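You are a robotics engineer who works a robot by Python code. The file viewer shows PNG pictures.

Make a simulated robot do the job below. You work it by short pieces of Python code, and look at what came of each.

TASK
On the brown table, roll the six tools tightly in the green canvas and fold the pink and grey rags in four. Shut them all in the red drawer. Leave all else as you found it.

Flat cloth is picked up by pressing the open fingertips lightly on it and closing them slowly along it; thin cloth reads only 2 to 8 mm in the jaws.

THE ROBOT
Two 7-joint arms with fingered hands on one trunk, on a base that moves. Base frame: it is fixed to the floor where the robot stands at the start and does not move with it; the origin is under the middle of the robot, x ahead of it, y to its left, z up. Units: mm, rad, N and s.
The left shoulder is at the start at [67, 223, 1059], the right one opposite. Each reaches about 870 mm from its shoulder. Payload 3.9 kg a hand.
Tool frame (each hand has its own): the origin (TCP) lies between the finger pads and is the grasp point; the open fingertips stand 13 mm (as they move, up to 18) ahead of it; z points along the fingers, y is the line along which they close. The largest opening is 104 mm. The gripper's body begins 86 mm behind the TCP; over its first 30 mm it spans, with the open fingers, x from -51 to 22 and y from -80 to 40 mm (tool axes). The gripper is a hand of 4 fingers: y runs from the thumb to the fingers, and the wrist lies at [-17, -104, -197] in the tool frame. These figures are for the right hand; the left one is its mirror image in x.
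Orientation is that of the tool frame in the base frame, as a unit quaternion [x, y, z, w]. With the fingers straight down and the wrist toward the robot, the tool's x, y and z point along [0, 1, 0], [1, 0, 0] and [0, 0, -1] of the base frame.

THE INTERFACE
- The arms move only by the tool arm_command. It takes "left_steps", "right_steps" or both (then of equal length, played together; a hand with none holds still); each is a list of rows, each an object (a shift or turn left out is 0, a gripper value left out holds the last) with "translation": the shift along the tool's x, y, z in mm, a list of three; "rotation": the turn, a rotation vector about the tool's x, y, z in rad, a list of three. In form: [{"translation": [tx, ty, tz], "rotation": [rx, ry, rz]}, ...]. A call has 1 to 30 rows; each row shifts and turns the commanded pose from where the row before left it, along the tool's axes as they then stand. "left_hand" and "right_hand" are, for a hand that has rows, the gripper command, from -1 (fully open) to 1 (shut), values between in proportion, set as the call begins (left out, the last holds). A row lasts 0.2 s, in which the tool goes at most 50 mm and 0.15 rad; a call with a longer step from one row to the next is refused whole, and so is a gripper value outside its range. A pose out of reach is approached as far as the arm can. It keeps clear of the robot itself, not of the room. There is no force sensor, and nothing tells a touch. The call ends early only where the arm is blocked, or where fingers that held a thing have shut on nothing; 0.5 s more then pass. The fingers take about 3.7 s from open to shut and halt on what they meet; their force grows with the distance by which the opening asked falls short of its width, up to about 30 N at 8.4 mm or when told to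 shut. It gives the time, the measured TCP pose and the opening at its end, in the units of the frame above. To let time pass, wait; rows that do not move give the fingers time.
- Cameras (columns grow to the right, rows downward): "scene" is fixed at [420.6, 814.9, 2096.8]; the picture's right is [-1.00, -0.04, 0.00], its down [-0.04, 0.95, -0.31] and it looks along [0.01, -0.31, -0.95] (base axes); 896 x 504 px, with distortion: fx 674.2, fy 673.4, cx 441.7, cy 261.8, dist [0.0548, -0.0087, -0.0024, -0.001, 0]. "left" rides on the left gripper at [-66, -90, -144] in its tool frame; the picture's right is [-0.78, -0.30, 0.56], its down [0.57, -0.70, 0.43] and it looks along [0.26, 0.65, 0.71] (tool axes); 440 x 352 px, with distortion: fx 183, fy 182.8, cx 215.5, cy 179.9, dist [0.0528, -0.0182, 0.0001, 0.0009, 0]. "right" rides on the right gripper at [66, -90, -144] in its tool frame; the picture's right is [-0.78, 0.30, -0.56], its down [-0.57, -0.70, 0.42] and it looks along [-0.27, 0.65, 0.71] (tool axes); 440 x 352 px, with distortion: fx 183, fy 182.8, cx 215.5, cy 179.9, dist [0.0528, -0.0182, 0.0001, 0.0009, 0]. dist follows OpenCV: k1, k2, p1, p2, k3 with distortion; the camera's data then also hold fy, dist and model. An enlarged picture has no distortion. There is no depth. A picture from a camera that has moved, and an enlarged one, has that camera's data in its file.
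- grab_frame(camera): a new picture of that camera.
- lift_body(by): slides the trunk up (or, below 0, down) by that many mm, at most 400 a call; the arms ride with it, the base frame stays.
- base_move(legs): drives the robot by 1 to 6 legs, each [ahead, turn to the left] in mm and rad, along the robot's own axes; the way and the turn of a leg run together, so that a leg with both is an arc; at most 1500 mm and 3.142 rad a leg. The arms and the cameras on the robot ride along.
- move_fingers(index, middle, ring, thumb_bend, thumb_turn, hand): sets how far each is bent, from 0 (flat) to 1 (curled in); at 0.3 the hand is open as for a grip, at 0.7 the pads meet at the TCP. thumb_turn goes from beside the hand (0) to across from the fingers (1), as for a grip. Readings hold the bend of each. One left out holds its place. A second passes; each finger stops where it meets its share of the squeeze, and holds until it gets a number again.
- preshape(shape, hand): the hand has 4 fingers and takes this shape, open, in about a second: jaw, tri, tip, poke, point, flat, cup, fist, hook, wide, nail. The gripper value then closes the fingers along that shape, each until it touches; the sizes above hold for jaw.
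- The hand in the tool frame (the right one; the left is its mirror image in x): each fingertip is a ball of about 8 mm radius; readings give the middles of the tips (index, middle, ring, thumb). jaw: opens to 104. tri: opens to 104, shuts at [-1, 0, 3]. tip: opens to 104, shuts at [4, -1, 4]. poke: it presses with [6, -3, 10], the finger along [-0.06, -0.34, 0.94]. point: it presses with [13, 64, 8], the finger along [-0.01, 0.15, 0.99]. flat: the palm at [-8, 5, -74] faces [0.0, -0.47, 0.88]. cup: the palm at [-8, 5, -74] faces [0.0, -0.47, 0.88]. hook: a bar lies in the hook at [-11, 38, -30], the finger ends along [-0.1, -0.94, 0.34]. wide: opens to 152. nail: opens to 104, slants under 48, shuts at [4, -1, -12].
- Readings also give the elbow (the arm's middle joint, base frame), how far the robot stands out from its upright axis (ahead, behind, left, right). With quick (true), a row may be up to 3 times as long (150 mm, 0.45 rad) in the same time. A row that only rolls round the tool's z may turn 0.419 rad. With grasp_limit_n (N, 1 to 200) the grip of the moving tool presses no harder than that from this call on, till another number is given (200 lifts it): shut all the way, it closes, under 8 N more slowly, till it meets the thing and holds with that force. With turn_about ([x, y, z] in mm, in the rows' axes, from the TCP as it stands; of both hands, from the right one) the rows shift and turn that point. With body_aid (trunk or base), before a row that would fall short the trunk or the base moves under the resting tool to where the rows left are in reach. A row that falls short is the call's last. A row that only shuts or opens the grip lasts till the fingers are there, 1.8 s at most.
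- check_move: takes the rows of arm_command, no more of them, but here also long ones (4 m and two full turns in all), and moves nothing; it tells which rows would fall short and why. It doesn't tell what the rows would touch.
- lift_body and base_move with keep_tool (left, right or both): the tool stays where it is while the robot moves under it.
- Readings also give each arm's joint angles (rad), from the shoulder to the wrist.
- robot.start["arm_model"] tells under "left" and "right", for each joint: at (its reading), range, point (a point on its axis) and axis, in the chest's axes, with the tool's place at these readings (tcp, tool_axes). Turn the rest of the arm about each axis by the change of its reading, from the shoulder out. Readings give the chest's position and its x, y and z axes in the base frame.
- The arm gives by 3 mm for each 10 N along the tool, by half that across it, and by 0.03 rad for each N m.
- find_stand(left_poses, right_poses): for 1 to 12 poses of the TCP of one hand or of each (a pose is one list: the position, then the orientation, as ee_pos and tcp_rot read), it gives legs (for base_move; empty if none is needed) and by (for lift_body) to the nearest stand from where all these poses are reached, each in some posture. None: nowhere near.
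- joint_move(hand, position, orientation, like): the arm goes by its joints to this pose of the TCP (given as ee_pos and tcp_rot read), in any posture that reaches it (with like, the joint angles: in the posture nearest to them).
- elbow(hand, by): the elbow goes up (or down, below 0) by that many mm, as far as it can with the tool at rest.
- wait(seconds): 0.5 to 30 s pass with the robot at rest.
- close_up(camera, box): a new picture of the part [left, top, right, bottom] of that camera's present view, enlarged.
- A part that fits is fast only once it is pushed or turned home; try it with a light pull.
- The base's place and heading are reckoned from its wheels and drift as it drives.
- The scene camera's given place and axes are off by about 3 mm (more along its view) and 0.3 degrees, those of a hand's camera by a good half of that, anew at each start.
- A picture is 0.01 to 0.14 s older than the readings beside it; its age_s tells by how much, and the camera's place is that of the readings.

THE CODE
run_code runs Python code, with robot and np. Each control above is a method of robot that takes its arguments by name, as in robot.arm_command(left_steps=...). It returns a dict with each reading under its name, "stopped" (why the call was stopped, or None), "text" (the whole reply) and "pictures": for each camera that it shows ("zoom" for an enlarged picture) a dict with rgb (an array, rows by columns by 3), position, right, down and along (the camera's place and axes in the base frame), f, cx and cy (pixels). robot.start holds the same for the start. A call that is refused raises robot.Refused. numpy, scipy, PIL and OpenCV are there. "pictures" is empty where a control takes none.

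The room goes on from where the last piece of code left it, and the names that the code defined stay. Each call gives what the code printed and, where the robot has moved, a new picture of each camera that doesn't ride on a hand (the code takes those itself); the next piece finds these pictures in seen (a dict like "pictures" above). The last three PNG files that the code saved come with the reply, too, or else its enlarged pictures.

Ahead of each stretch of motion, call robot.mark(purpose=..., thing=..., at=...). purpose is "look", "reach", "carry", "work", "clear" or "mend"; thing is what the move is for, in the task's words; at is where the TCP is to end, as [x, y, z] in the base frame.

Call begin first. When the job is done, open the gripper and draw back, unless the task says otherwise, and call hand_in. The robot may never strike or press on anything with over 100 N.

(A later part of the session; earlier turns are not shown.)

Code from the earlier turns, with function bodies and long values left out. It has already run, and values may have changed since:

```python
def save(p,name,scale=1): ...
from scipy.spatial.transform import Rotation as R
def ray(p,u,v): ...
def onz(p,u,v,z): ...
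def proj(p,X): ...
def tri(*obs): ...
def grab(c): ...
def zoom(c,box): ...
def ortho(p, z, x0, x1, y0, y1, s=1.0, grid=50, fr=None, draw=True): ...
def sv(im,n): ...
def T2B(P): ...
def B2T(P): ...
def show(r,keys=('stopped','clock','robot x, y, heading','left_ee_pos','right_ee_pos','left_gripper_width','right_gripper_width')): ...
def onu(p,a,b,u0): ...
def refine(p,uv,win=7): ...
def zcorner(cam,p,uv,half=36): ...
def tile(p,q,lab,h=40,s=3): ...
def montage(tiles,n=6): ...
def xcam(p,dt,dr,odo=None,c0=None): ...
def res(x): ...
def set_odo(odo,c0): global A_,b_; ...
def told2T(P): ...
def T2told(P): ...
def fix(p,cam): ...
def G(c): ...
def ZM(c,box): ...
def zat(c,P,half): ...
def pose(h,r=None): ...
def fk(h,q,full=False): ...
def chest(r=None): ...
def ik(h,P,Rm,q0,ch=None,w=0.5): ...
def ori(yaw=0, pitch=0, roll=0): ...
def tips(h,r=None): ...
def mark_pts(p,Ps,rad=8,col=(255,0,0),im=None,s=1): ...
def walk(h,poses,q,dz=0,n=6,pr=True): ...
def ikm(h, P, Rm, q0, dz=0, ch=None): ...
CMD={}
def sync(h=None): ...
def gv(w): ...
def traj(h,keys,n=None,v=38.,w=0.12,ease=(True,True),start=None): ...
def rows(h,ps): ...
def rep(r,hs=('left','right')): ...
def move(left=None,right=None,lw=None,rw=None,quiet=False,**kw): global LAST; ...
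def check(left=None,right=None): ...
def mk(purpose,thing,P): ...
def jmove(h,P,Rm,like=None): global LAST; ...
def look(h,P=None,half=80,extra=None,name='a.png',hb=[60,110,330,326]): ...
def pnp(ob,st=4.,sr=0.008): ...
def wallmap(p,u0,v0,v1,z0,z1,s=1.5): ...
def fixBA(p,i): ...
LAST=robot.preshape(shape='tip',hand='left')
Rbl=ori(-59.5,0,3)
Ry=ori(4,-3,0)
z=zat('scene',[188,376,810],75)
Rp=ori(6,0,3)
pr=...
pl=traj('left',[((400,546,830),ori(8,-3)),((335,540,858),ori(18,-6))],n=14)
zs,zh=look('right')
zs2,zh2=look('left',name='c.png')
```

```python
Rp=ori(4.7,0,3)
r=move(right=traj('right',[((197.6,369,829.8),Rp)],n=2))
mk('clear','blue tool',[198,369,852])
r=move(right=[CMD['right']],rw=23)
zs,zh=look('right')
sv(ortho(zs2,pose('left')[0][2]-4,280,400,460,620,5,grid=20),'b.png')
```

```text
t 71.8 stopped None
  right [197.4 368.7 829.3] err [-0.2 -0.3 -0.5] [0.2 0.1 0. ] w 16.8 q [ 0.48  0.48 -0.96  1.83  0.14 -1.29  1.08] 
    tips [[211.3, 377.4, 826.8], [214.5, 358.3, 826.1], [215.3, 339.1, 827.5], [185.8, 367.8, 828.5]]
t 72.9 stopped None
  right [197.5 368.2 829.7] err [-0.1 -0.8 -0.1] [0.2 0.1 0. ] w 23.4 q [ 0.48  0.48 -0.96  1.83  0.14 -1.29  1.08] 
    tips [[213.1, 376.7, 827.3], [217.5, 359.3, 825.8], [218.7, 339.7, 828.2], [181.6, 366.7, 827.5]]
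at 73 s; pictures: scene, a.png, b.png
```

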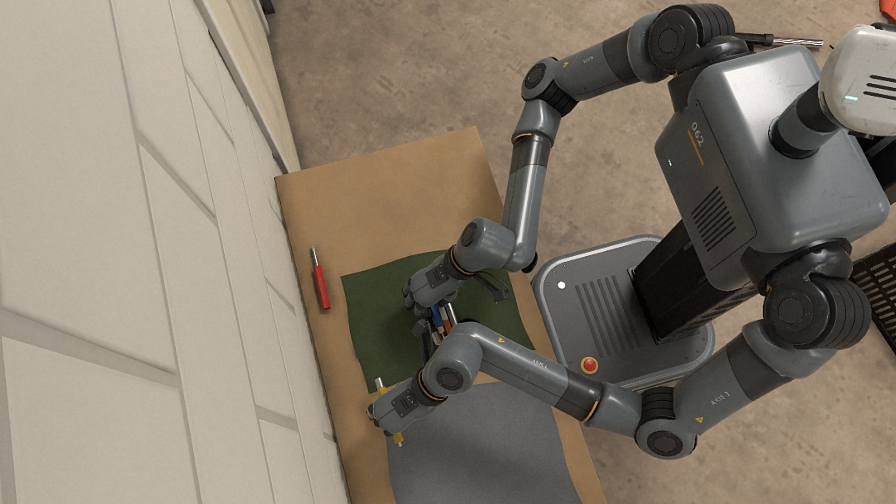

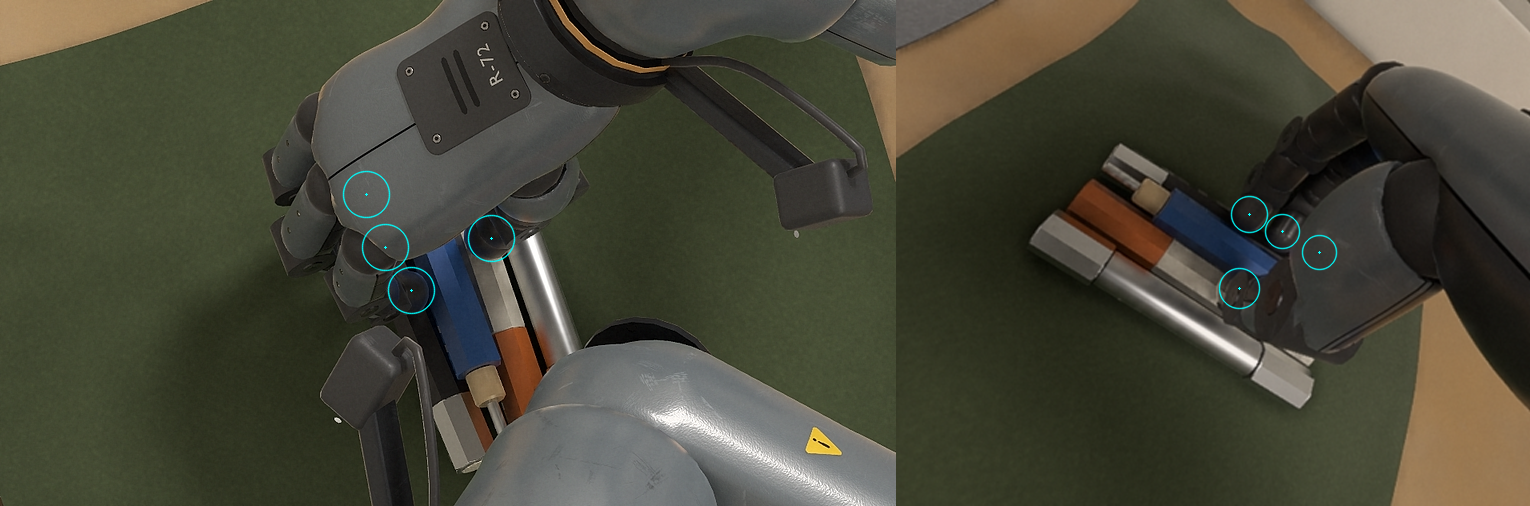

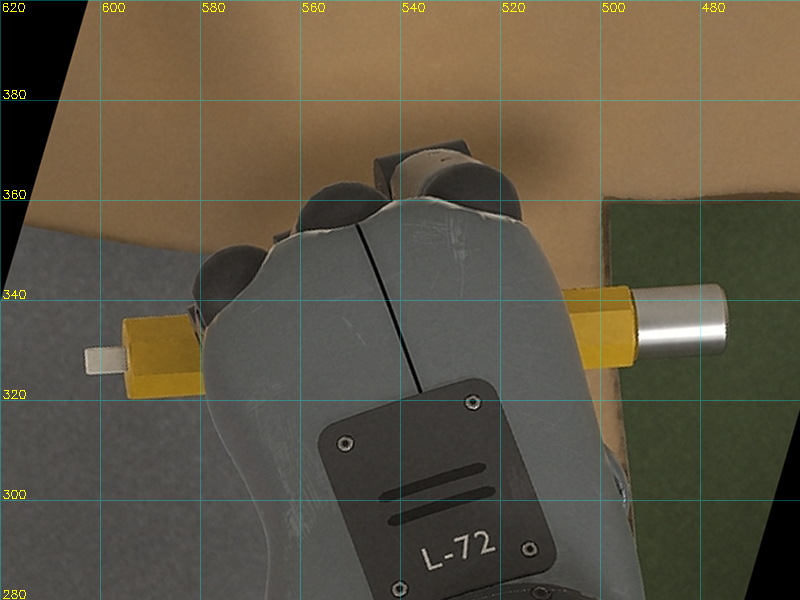

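```python
def rot(ax,deg): return R.from_euler(ax,deg,degrees=True).as_matrix()
mk('carry','yellow tool',[182,378,835])
Rr=ori(1.5,-12,3);Ry=rot('y',-20)@ori(16.8,0)
pr=traj('right',[((198,367,852),Rp),((290,290,868),ori(3,-7,3)),((385,257,848),Rr),((396,256,834),Rr)],n=10)
pl=[CMD['left']]*3+traj('left',[((240,445,866),rot('y',-14)@ori(17,0)),((184,384,856),Ry),((182,378,845),Ry)],n=10)
check(left=pl,right=pr)
r=move(left=pl,right=pr,rw=22);print(LAST['left_fingertips'],LAST['right_fingertips'])
zs,zh=look('left');sv(ortho(zs,pose('left')[0][2]-4,130,240,295,455,5,grid=20),'b.png')
zs2,zh2=look('right',name='c.png',extra=np.array([[400.3,308,808],[398.3,218,808]]))
```

```text
every row is in reach
left fingertips at the last pose, as now bent (base frame): [[420.0, 511.0, 846.0], [379.0, 511.0, 897.0], [363.0, 524.0, 900.0], [396.0, 503.0, 839.0]]
right fingertips at the last pose, as now bent (base frame): [[660.0, 480.0, 834.0], [669.0, 463.0, 834.0], [676.0, 444.0, 836.0], [632.0, 460.0, 828.0]]
t 76.1 stopped None
  left [182.8 377.5 844.2] err [ 0.8 -0.5 -0.8] [-0.1  0.   0.1] w 16.2 q [ 0.31  0.26 -1.03  1.74 -0.57 -1.45  1.51] 
    tips [[198.5, 374.0, 846.8], [158.9, 387.4, 897.5], [147.8, 404.2, 899.1], [172.2, 374.0, 839.2]]
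  right [395.5 255.8 834.1] err [-0.5 -0.2  0.1] [0.1 0.1 0.1] w 22.4 q [ 0.73  0.48 -0.84  1.21  0.24 -0.78  0.93] 
    tips [[414.5, 264.4, 834.1], [416.0, 245.8, 833.8], [415.0, 226.2, 836.6], [376.1, 255.1, 827.1]]
[[-7.9, 14.0, 2.9], [10.7, -1.2, -58.3], [29.6, -5.7, -63.6], [0.1, -12.1, 1.1]] [[7.8, 18.9, 4.4], [-10.8, 19.7, 3.9], [-30.2, 18.8, -0.2], [-0.3, -20.4, 2.8]]
at 76 s; pictures: scene, a.png, b.png, c.png
```

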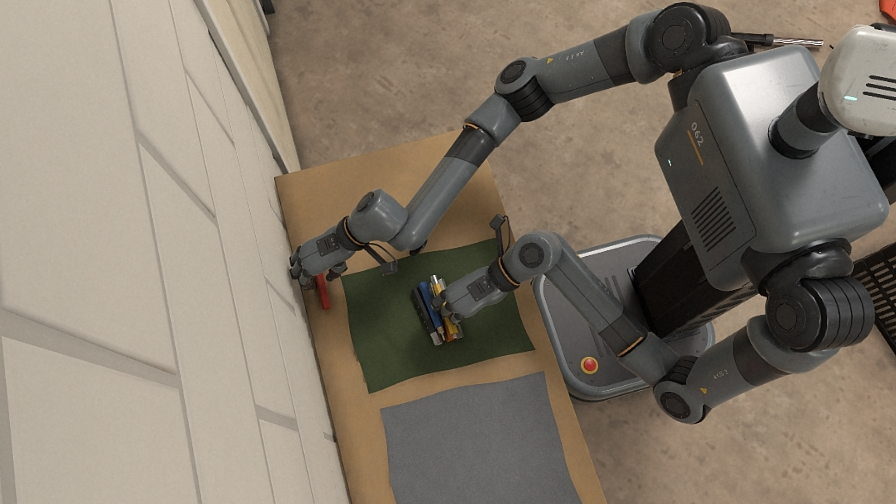

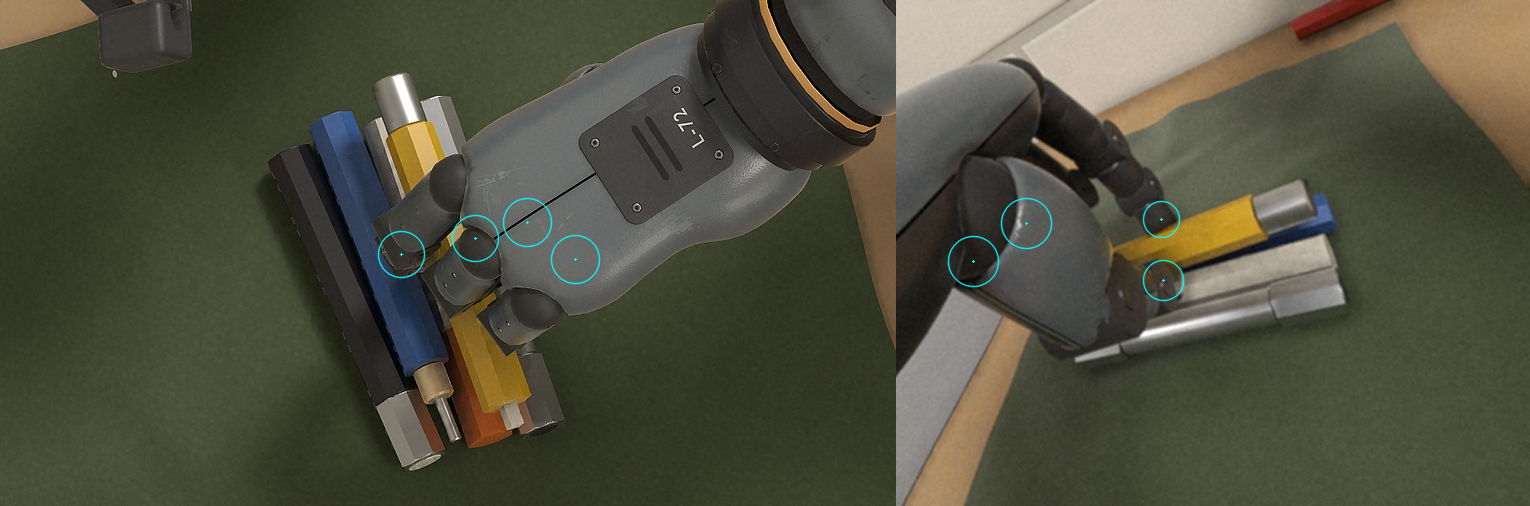

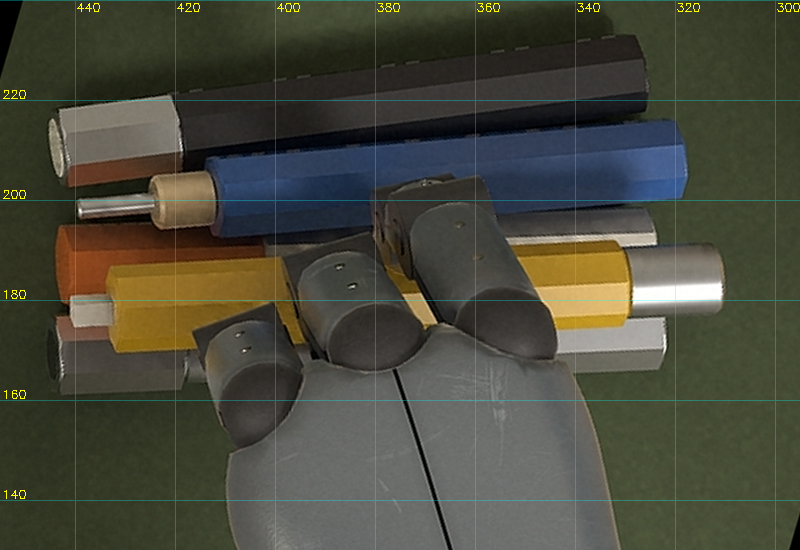

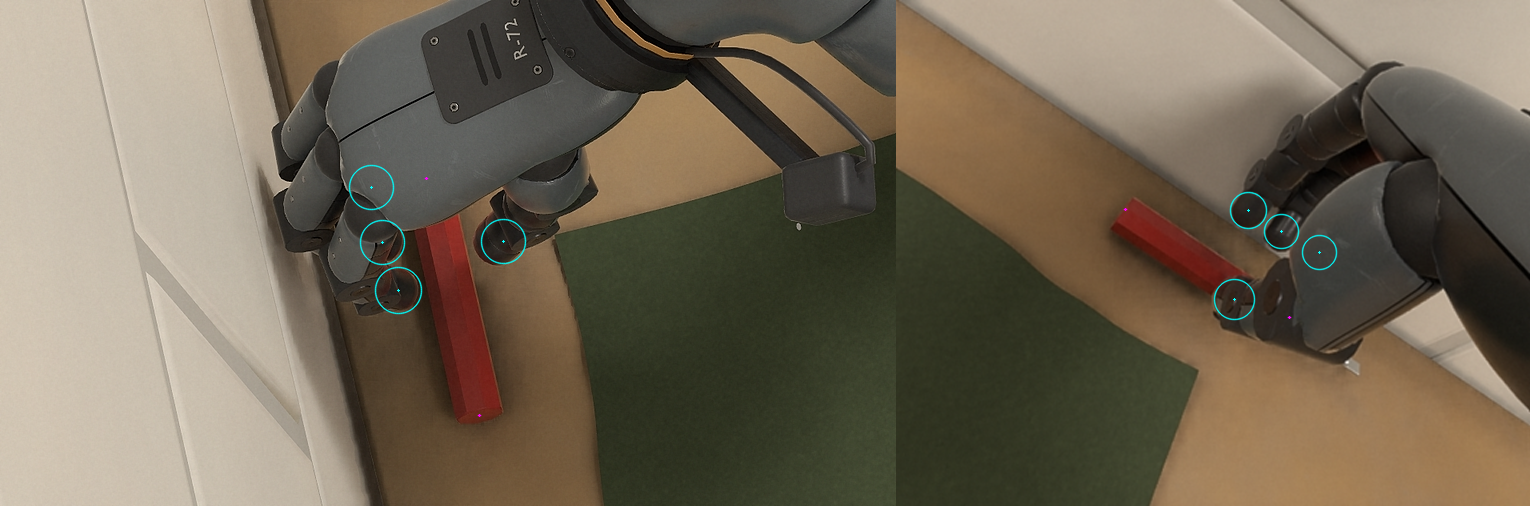

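```python
print(ortho(zs2,872,380,470,200,300,4,grid=10).shape);sv(ortho(zs2,872,380,470,190,300,6,grid=10),'c.png')
Rr2=ori(1.5,-5,3)
pl=traj('left',[((179.5,378,831.3),Ry)],n=4)
pr=traj('right',[((397.5,256,822),Rr),((397,256,815.5),ori(1.5,-10,3)),((393.5,256,813),Rr2)],n=4)
r=move(left=pl,right=pr)
mk('clear','yellow tool',[180,378,850])
r=move(left=[CMD['left']],right=[CMD['right']],lw=24,rw=0,grasp_limit_n=18);print(LAST['right_fingertips'])
zs,zh=look('left');zs2,zh2=look('right',name='b.png')
```

```text
(360, 400, 3)
t 77.3 stopped None
  left [179.6 377.9 830.6] err [ 0.1 -0.1 -0.7] [-0.1  0.   0.1] w 16.2 q [ 0.3   0.26 -1.04  1.71 -0.59 -1.42  1.54] 
    tips [[195.4, 374.5, 833.2], [155.7, 387.9, 883.9], [144.7, 404.7, 885.5], [169.1, 374.5, 825.6]]
  right [392.8 255.2 813.5] err [-0.7 -0.8  0.5] [ 0.1 -0.3 -0. ] w 22.1 q [ 0.78  0.44 -0.86  1.11  0.39 -0.82  0.84] 
    tips [[411.8, 263.8, 811.3], [411.6, 244.4, 810.9], [412.4, 225.6, 813.8], [374.8, 254.9, 808.3]]
t 78.6 stopped None
  left [180.  378.  830.7] err [ 0.5  0.  -0.6] [-0.1  0.   0.1] w 24.8 q [ 0.3   0.26 -1.04  1.71 -0.59 -1.42  1.53] 
    tips [[199.2, 376.6, 833.3], [156.8, 387.9, 876.4], [145.2, 404.5, 879.4], [162.7, 372.7, 822.0]]
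  right [393.3 255.4 813. ] err [-0.2 -0.6  0. ] [ 0.1 -0.1  0.1] w 12.5 q [ 0.79  0.44 -0.86  1.1   0.4  -0.82  0.83] 
    tips [[408.0, 264.4, 812.1], [407.4, 245.3, 809.4], [404.6, 225.4, 812.2], [380.9, 254.9, 810.0]]
[[8.5, 14.8, 2.7], [-10.7, 13.4, 4.2], [-30.4, 10.3, 0.1], [-0.2, -12.6, 1.9]]
at 79 s; pictures: scene, c.png, a.png, b.png
```

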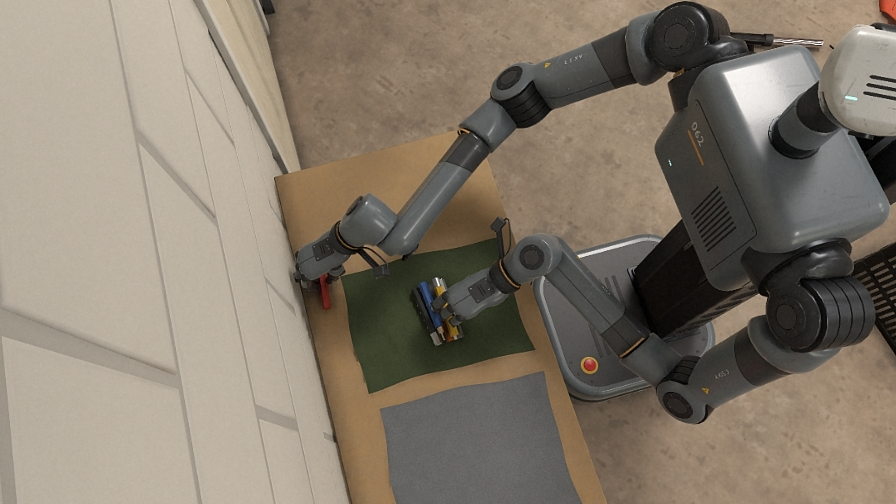

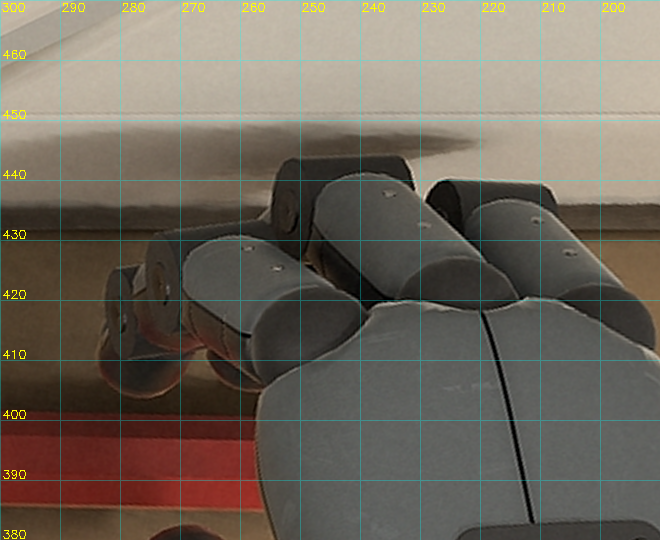

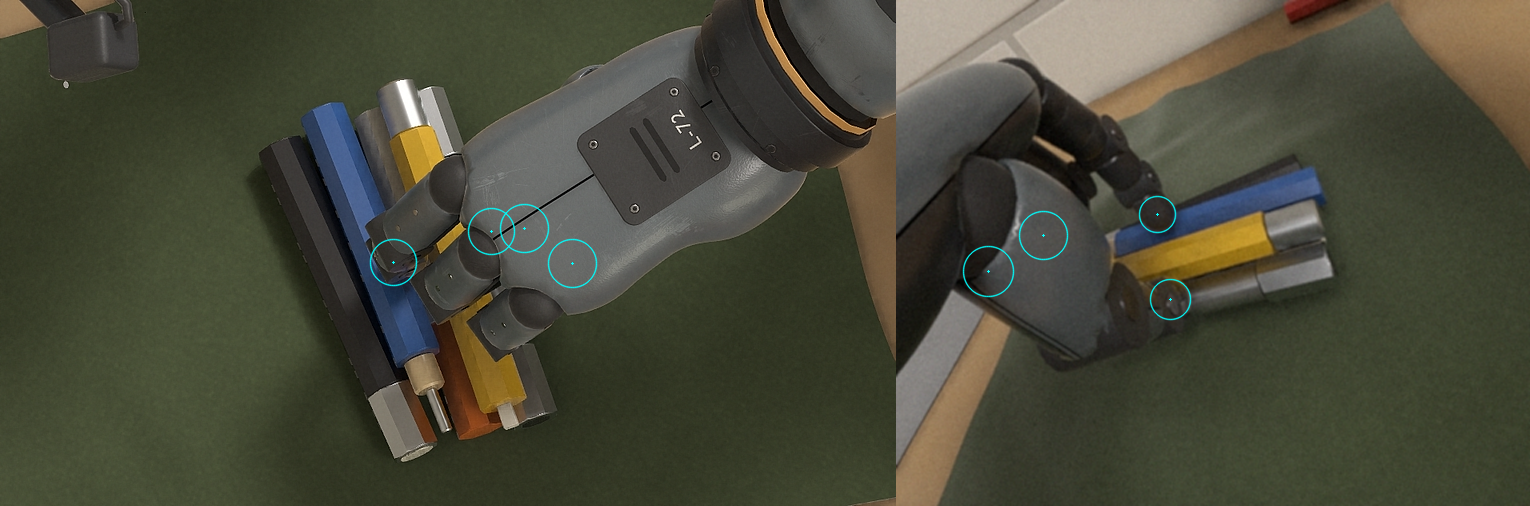

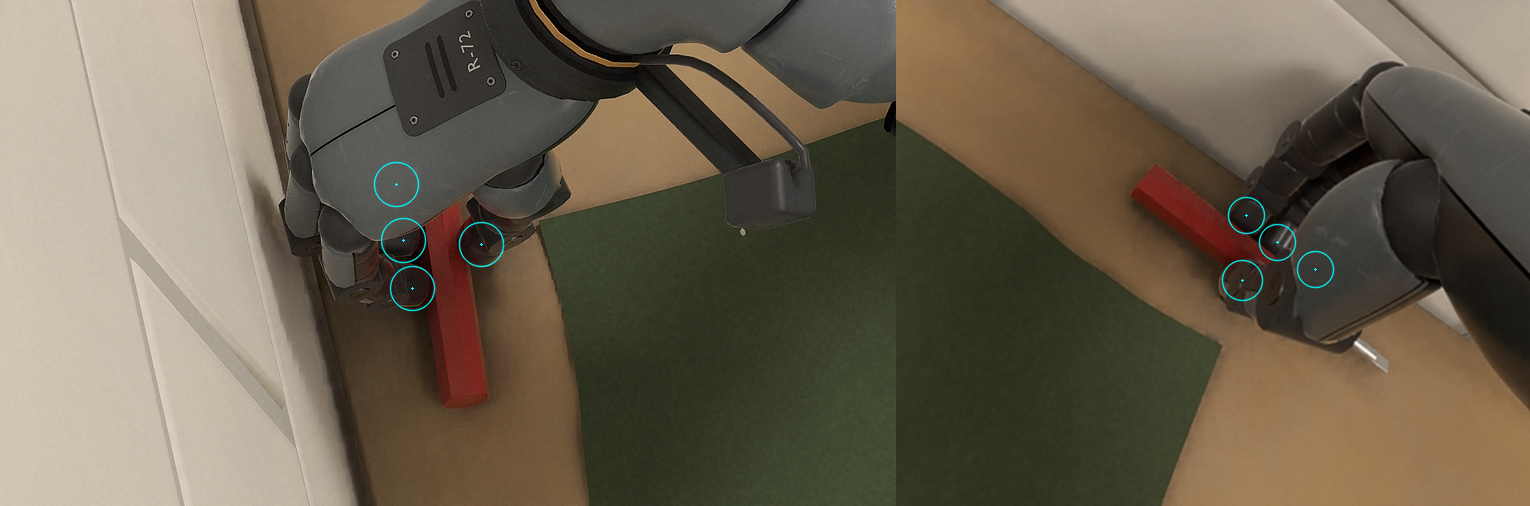

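```python
mk('carry','red screwdriver',[190,391,839])
Rp=ori(9,-3,3)
pl=traj('left',[((178,380,856),Ry),((130,480,880),ori(8,-10,-2)),((80,570,880),ori(0,-3,-5))],n=9)
pr=traj('right',[((388,257,832),Rr2),((345,285,858),ori(4,-4,3)),((230,372,866),Rp),((191,391,852),Rp)],n=13)
r=move(left=pl,right=pr);print(LAST['right_fingertips'])
zs,zh=look('right');sv(ortho(zs,pose('right')[0][2]-4,130,250,295,455,5,grid=20),'b.png')
```

```text
t 81.7 stopped None
  left [ 80.5 569.8 879. ] err [ 0.5 -0.2 -1. ] [0.2 0.1 0.2] w 23.1 q [-0.19  0.9  -0.55  2.47  0.08 -1.23  1.01] 
    tips [[100.1, 561.9, 875.0], [75.4, 584.7, 923.1], [71.2, 604.1, 930.1], [59.9, 569.9, 874.9]]
  right [190.6 390.1 851.8] err [-0.4 -0.9 -0.2] [0.1 0.  0.2] w 11.6 q [ 0.51  0.48 -0.99  1.89  0.12 -1.28  1.06] 
    tips [[204.5, 400.9, 848.9], [205.7, 381.9, 847.7], [205.7, 361.8, 850.6], [178.2, 388.0, 849.2]]
[[8.2, 15.3, 4.1], [-10.7, 13.4, 4.2], [-30.4, 10.3, 0.1], [-0.2, -12.6, 1.9]]
at 82 s; pictures: scene, a.png, b.png
```

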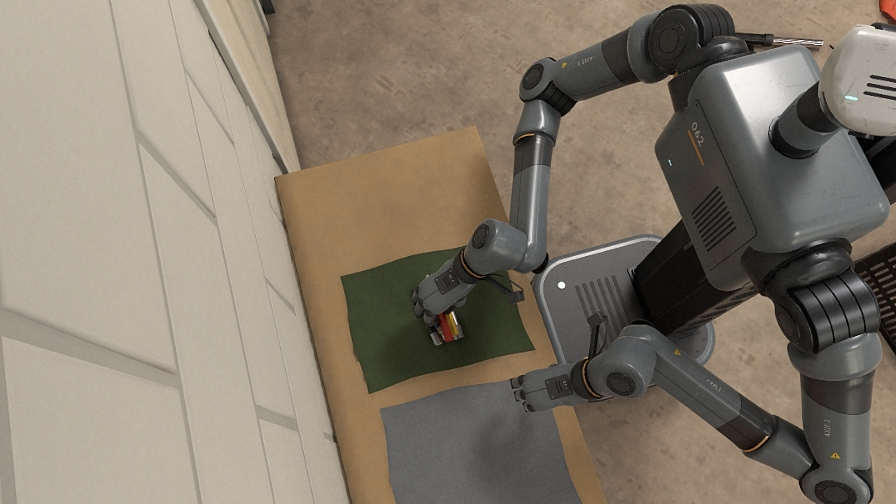

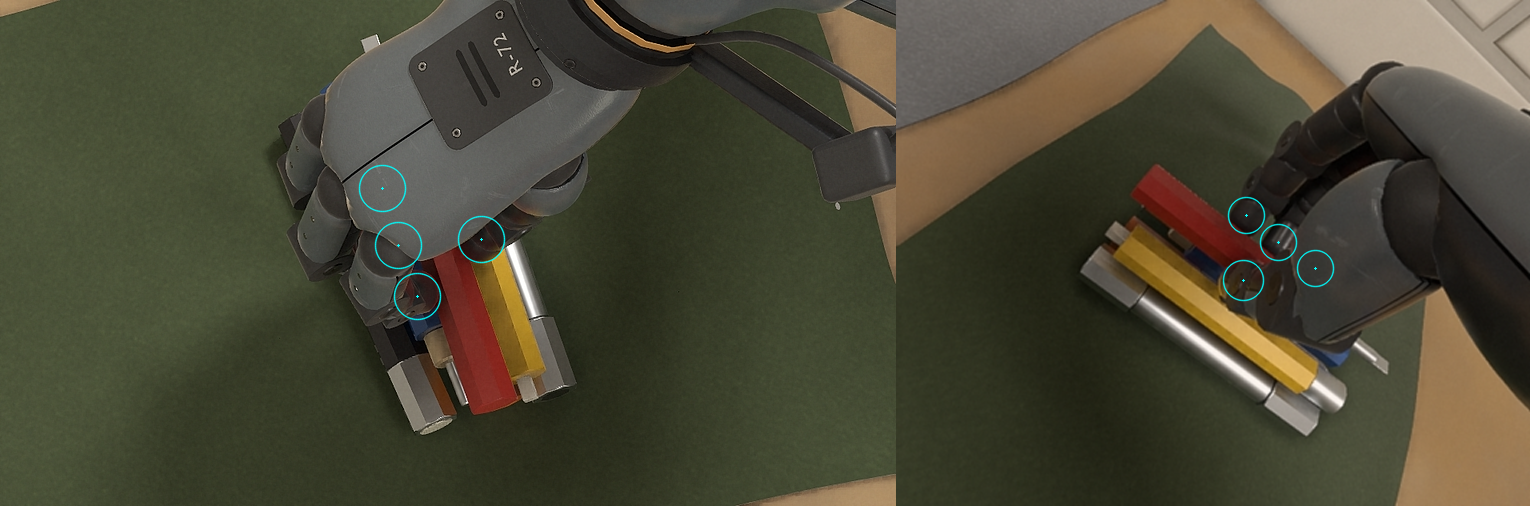

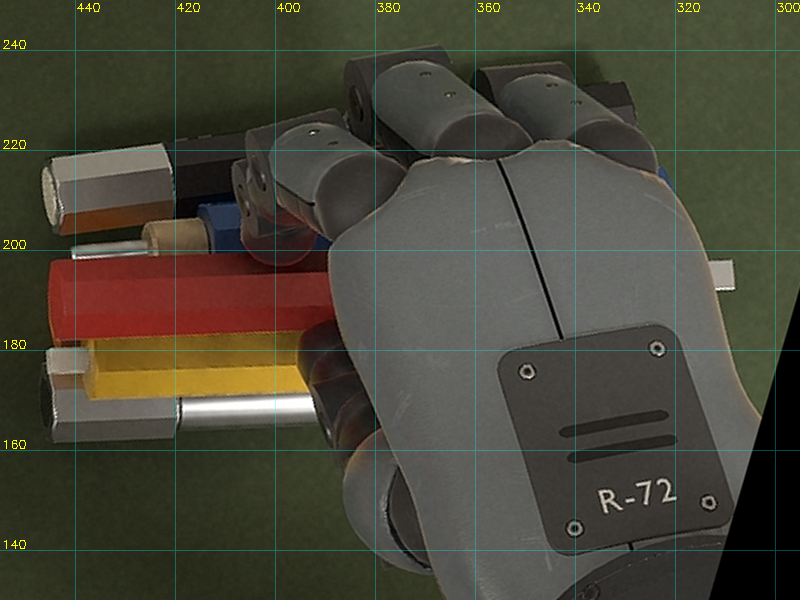

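```python
Rp=ori(10,5,3)
r=move(right=traj('right',[((189.5,390.5,842),Rp)],n=3))
mk('clear','red screwdriver',[180,385,868])
r=move(right=[CMD['right']],rw=24)
mk('reach','green canvas',[58,287,830])
LAST=robot.preshape(shape='jaw',hand='left')
zs,zh=look('right')
```

```text
t 82.8 stopped None
  right [189.1 389.9 841.8] err [-0.4 -0.6 -0.2] [ 0.1 -0.2  0. ] w 11.9 q [ 0.57  0.47 -0.97  1.83  0.3  -1.35  1.01] 
    tips [[202.3, 400.7, 836.9], [203.7, 381.8, 835.9], [204.4, 361.7, 839.2], [176.6, 387.6, 841.0]]
t 83.9 stopped None
  right [189.2 389.9 842. ] err [-0.3 -0.6  0. ] [ 0.1 -0.2  0. ] w 22.8 q [ 0.57  0.47 -0.97  1.83  0.29 -1.35  1.01] 
    tips [[205.8, 402.2, 837.2], [211.0, 382.2, 835.6], [213.2, 362.2, 838.4], [169.4, 386.8, 840.8]]
at 85 s; pictures: scene, a.png
```

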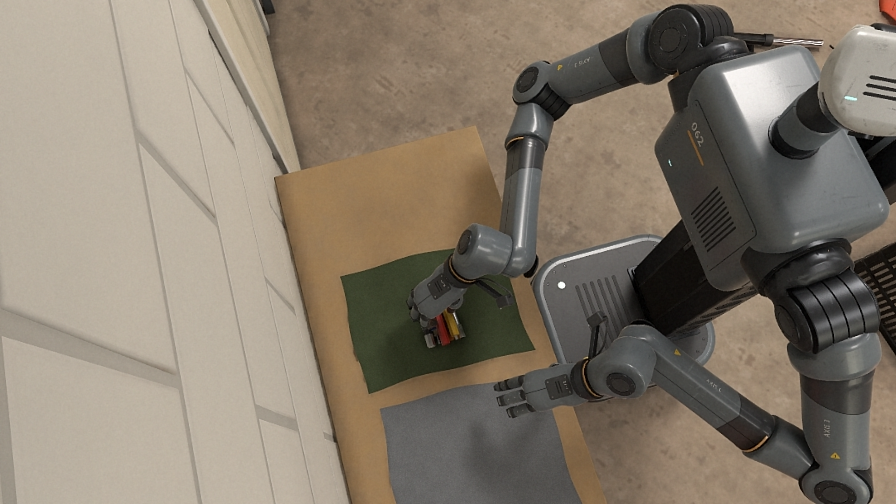

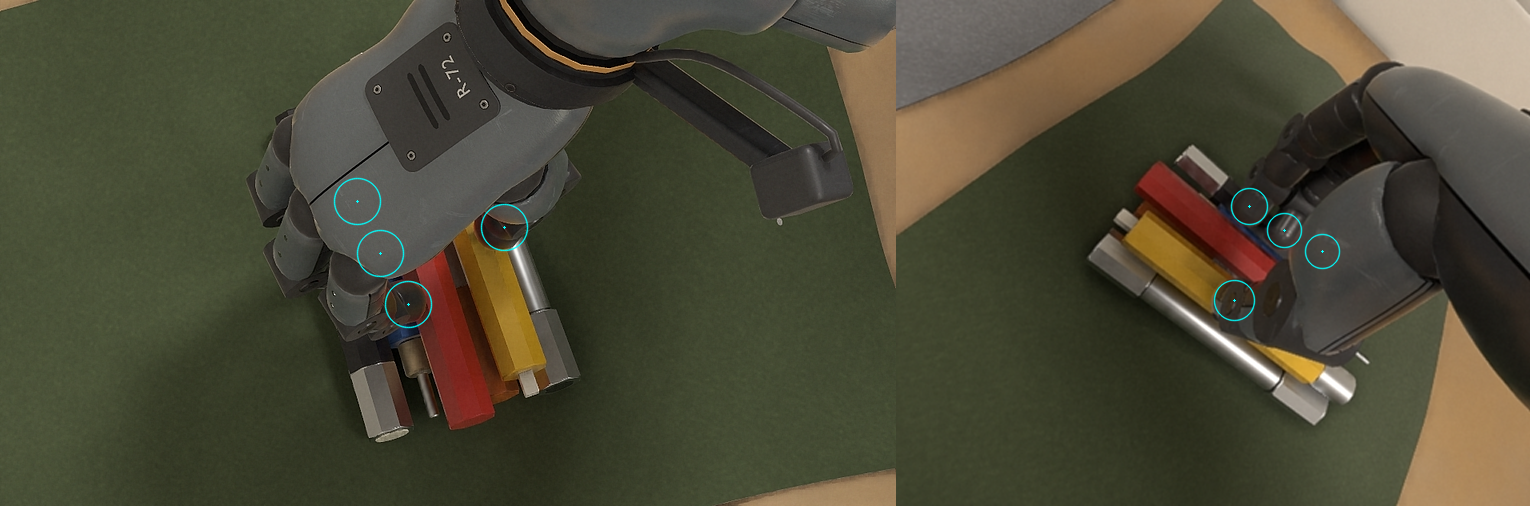

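```python
RR=ori(0,0,4);RL=ori(0,0,-4)
pr=traj('right',[((186,387,866),Rp),((110,320,865),ori(3,2,4)),((61,288,836),RR),((60,287,824),RR)],n=14)
pl=[CMD['left']]*3+traj('left',[((72,500,865),RL),((67,469,836),RL),((67,468,824),RL)],n=11)
check(left=pl,right=pr)
r=move(left=pl,right=pr,lw=33,rw=33)
zs=zat('scene',[140,376,810],120);sv(ortho(zs,812,0,280,230,530,3.5,grid=20),'b.png')
a=ZM('right',[60,60,380,316]);b=ZM('left',[60,60,380,316])
sv(np.hstack([mark_pts(b,tips('left'),s=1.8,col=(0,255,255)),mark_pts(a,tips('right'),s=1.8,col=(0,255,255))]),'a.png')
sv(np.hstack([ortho(b,802.5,0,130,400,530,5,grid=10),ortho(a,802.5,0,130,230,360,5,grid=10)]),'c.png')
```

```text
every row is in reach
left fingertips at the last pose, as now bent (base frame): [[326.0, 564.0, 821.0], [316.0, 585.0, 819.0], [302.0, 604.0, 819.0], [211.0, 536.0, 822.0]]
right fingertips at the last pose, as now bent (base frame): [[336.0, 397.0, 820.0], [342.0, 378.0, 819.0], [349.0, 359.0, 821.0], [300.0, 375.0, 820.0]]
t 88.1 stopped None
  left [ 68.  467.9 823.2] err [ 1.  -0.1 -0.8] [0.1 0.2 0.1] w 32.7 q [ 0.01  0.65 -0.91  2.26 -0.15 -1.37  1.14] 
    tips [[91.5, 459.4, 819.9], [92.9, 478.9, 818.8], [92.8, 499.9, 820.9], [43.3, 467.6, 820.0]]
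  right [ 59.2 286.1 823.7] err [-0.8 -0.9 -0.3] [-0.  -0.3  0.3] w 31.7 q [ 0.06  0.81 -0.96  2.31 -0.09 -1.3   1.22] 
    tips [[83.2, 295.3, 820.0], [83.1, 276.4, 818.9], [85.4, 254.9, 821.8], [34.0, 285.4, 820.4]]
at 88 s; pictures: scene, b.png, a.png, c.png
```

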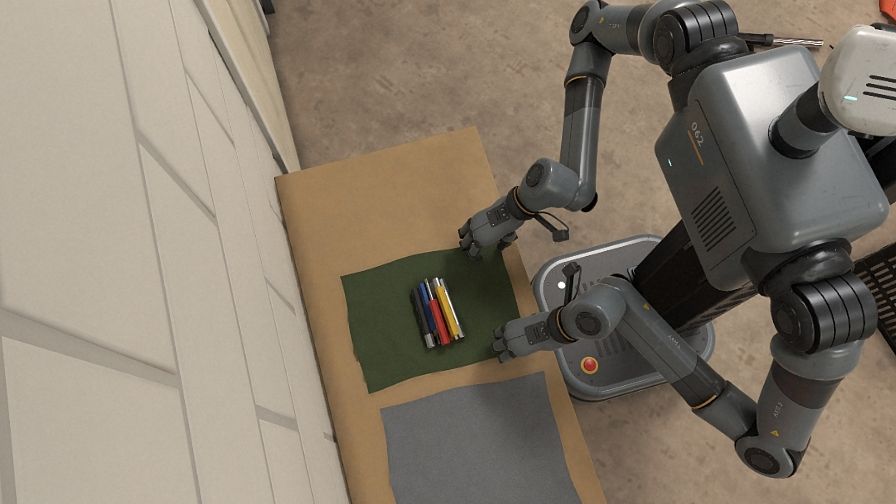

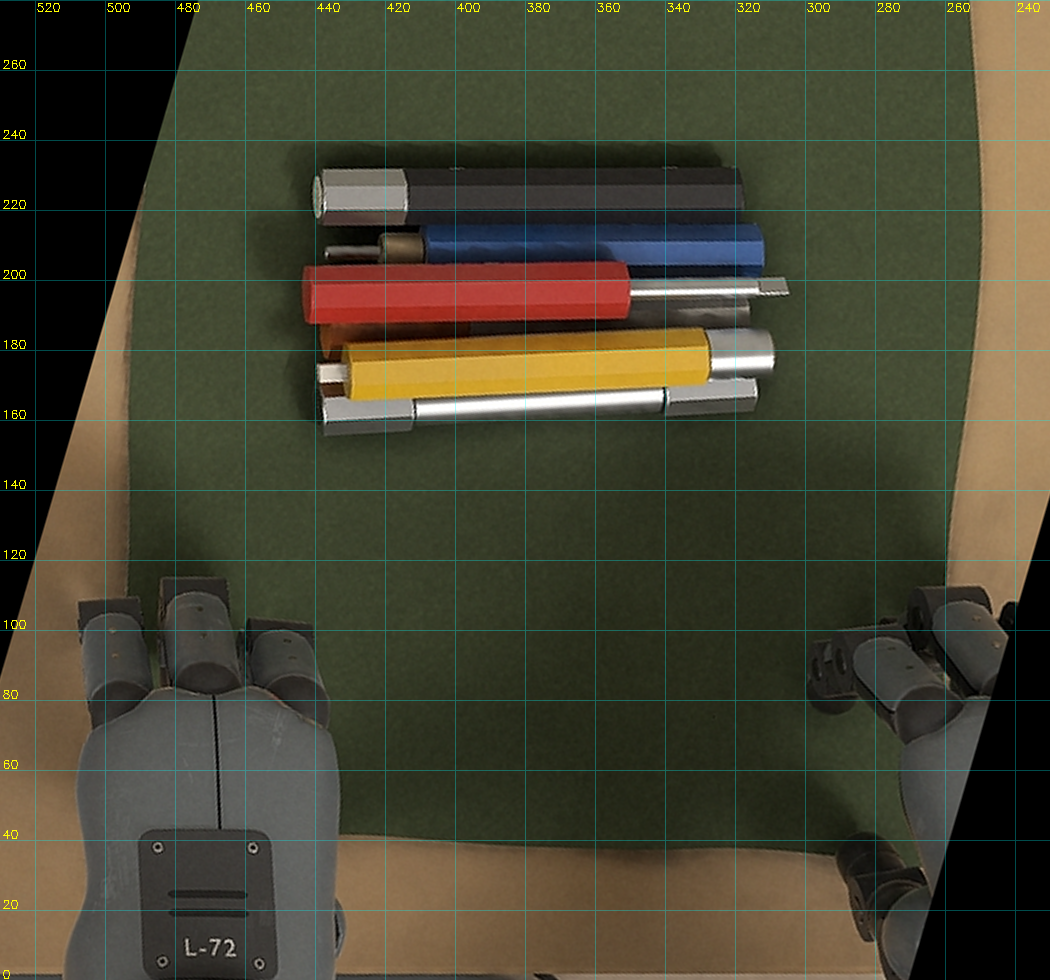

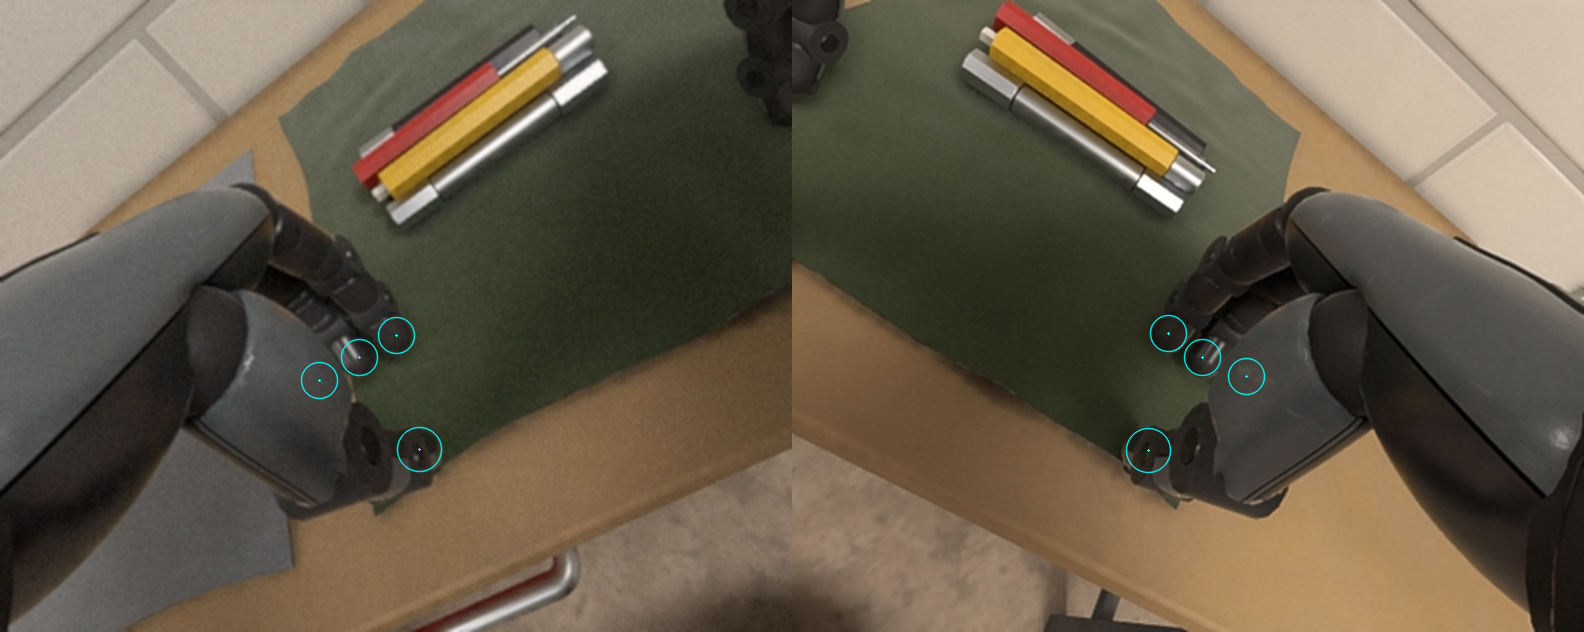

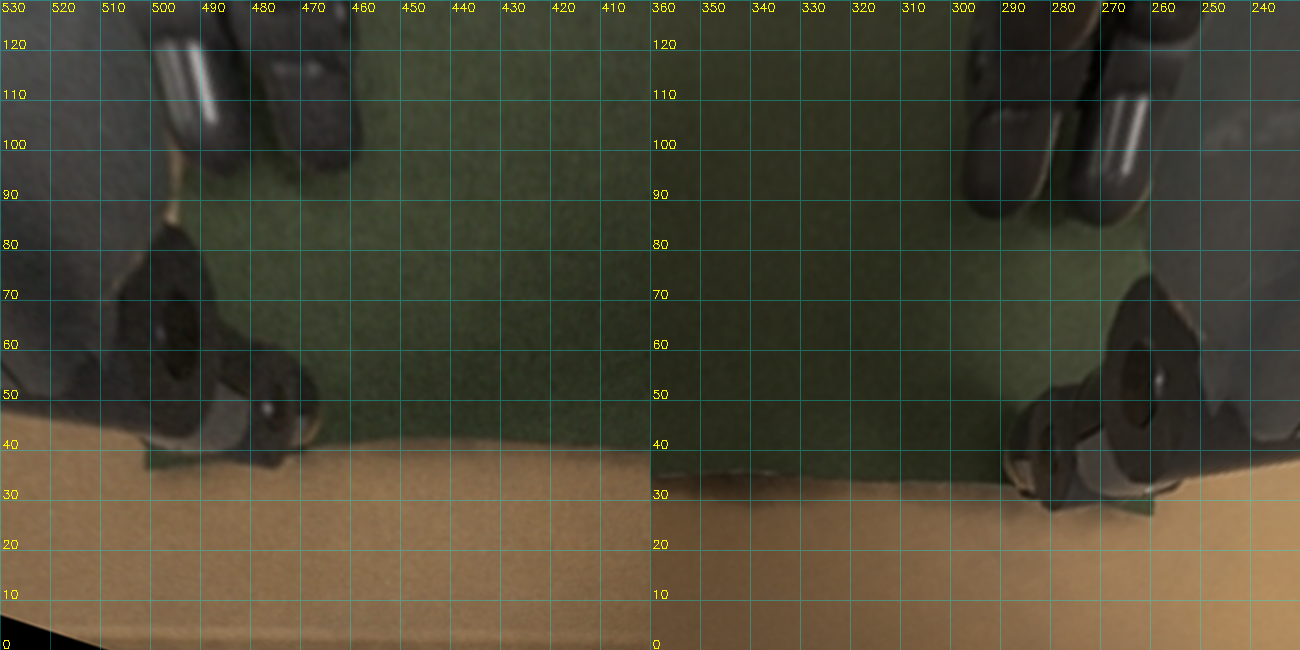

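```python
def line(h,d,n,Rm=None):
    P,R0_=CMD[h];return traj(h,[(P+np.array(d,float),Rm)],n=n,ease=(False,False))
def both_look(name='a.png',box=[90,100,330,292]):
    a=ZM('right',box);b=ZM('left',[440-box[2],box[1],440-box[0],box[3]])
    sv(np.hstack([mark_pts(b,tips('left'),0.5,s=1.8,col=(0,255,255)),mark_pts(a,tips('right'),0.5,s=1.8,col=(0,255,255))]),name);return b,a
r=move(left=traj('left',[((68,468,813),RL)],n=3),right=traj('right',[((62.5,287,813),RR)],n=3))
mk('work','green canvas',[77,287,813])
r=move(left=line('left',[15,0,0],6)+[(CMD['left'][0]+[15,0,0],RL)]*2,right=line('right',[15,0,0],6)+[(CMD['right'][0]+[15,0,0],RR)]*2,lw=0,rw=0,grasp_limit_n=12)
print(LAST['left_fingertips'],LAST['right_fingertips'])
both_look();zs=zat('scene',[140,376,810],120);sv(ortho(zs,812,0,280,230,530,3.5,grid=20),'b.png')
```

```text
t 89.1 stopped None
  left [ 68.9 467.8 813.1] err [ 0.9 -0.2  0.1] [0.1 0.2 0.1] w 32.7 q [ 0.    0.65 -0.92  2.23 -0.16 -1.34  1.14] 
    tips [[92.4, 459.3, 809.8], [93.9, 478.9, 808.7], [93.7, 499.9, 810.8], [44.3, 467.6, 809.9]]
  right [ 62.  286.8 814.3] err [-0.5 -0.2  1.3] [ 0.1 -0.3  0.3] w 33.0 q [ 0.06  0.8  -0.97  2.28 -0.1  -1.27  1.23] 
    tips [[86.0, 296.1, 810.7], [85.9, 277.2, 809.5], [88.2, 255.7, 812.3], [36.2, 287.0, 811.6]]
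t 91.2 stopped None
  left [ 83.4 468.5 813. ] err [0.4 0.5 0. ] [-0.   0.1  0.1] w 0.0 q [ 0.04  0.64 -0.9   2.2  -0.13 -1.33  1.13] 
    tips [[87.7, 460.7, 809.9], [86.2, 479.9, 809.4], [86.4, 498.2, 811.2], [76.3, 469.1, 810.8]]
  right [ 77.6 286.9 815.3] err [ 0.1 -0.1  2.3] [ 0.1 -0.5  0.4] w 0.0 q [ 0.11  0.79 -0.96  2.24 -0.06 -1.27  1.22] 
    tips [[82.3, 294.0, 810.9], [82.0, 276.4, 810.0], [78.6, 257.5, 813.0], [67.9, 287.5, 810.9]]
[[-7.6, 4.3, 3.6], [11.6, 2.9, 2.8], [29.7, 3.1, -0.3], [0.7, -7.1, 2.2]] [[6.7, 4.7, 4.9], [-10.9, 4.3, 4.6], [-29.5, 0.8, 0.2], [0.3, -9.7, 4.4]]
at 91 s; pictures: scene, a.png, b.png
```

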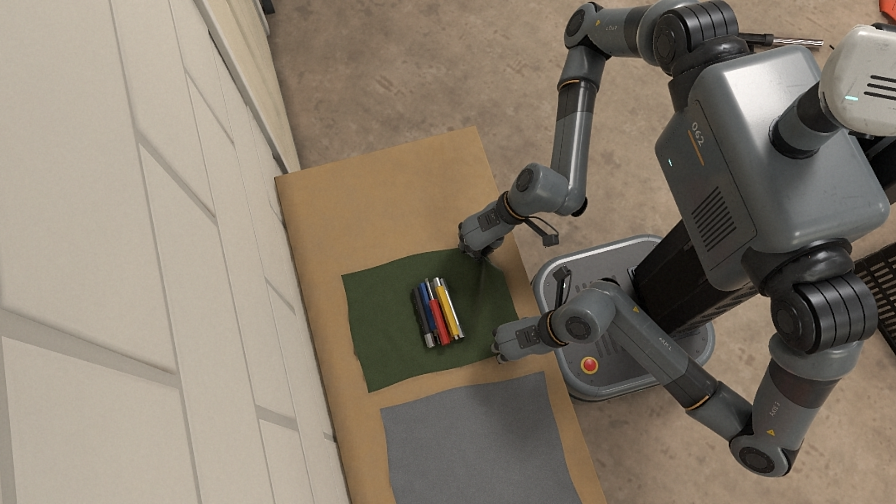

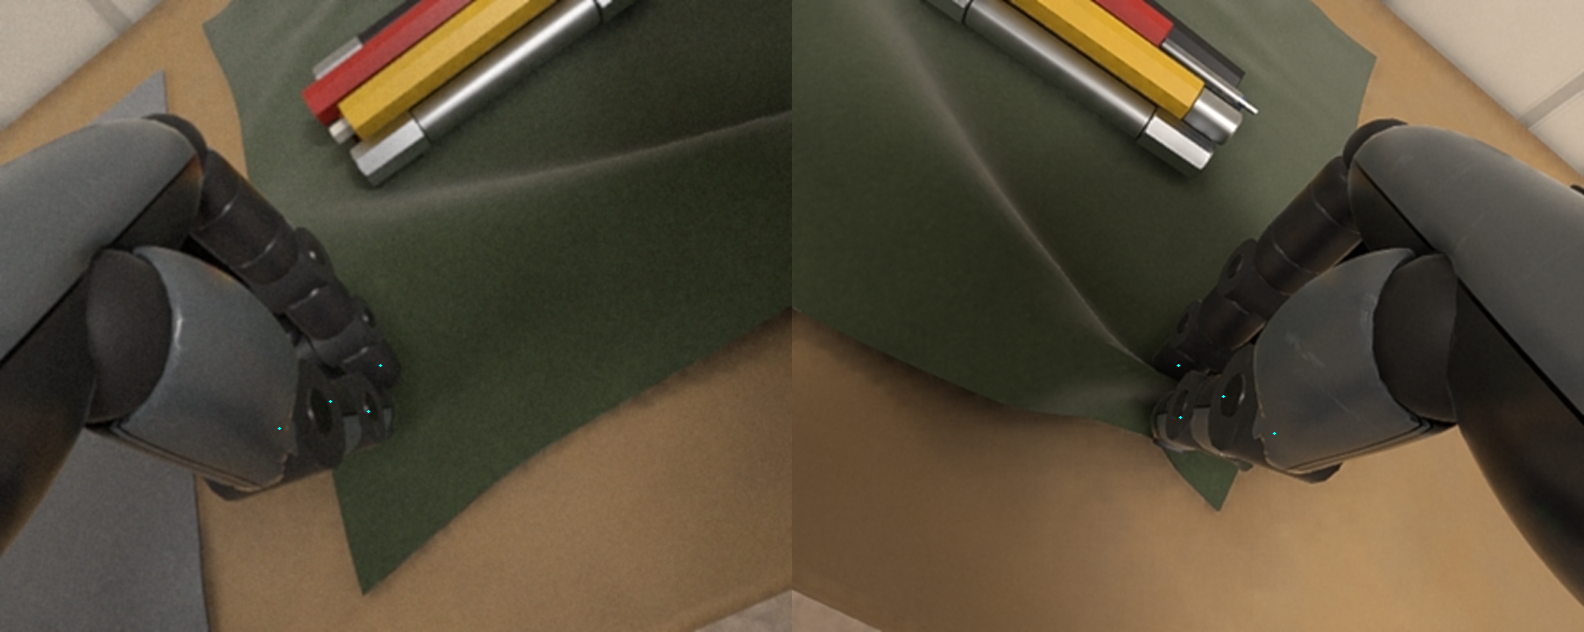

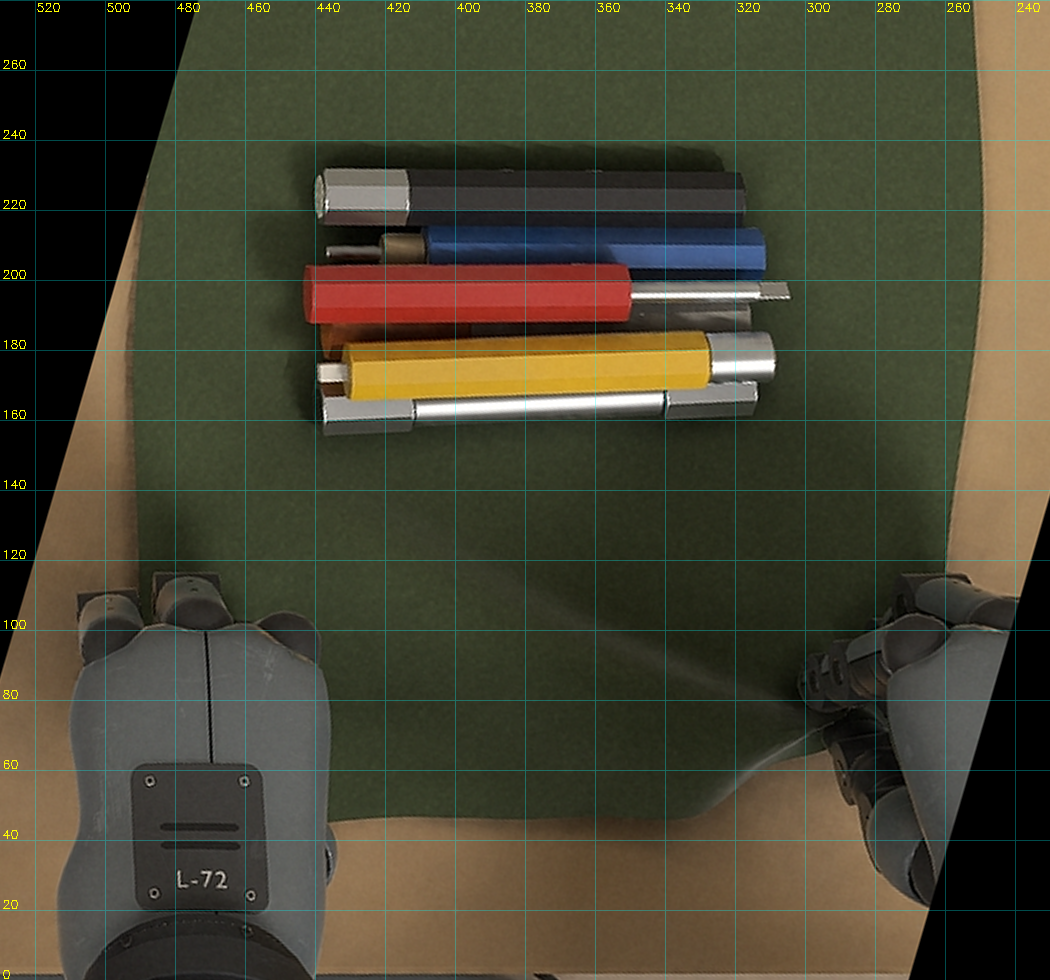

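```python
b=ZM('left',[130,150,370,342]);sv(ortho(b,802.5,0,130,400,530,5,grid=10),'c.png')
print(onz(b,*proj(b,[40,468,802.5])[0],802.5))
mk('mend','green canvas',[70,468,810])
r=move(left=traj('left',[((78,468,817),RL),((70,468,817),RL)],n=5),lw=33)
b=ZM('left',[130,150,370,342]);sv(ortho(b,802.5,0,130,400,530,5,grid=10),'b.png')
```

```text
[ 40.001 467.987 802.5  ]
t 92.5 stopped None
  left [ 69.7 468.3 816.4] err [-0.3  0.3 -0.6] [-0.   0.1  0.1] w 32.7 q [ 0.01  0.64 -0.91  2.24 -0.16 -1.34  1.14] 
    tips [[93.5, 459.1, 812.6], [94.5, 478.8, 811.8], [94.8, 499.7, 814.6], [45.0, 468.3, 813.3]]
at 93 s; pictures: scene, c.png, b.png
```

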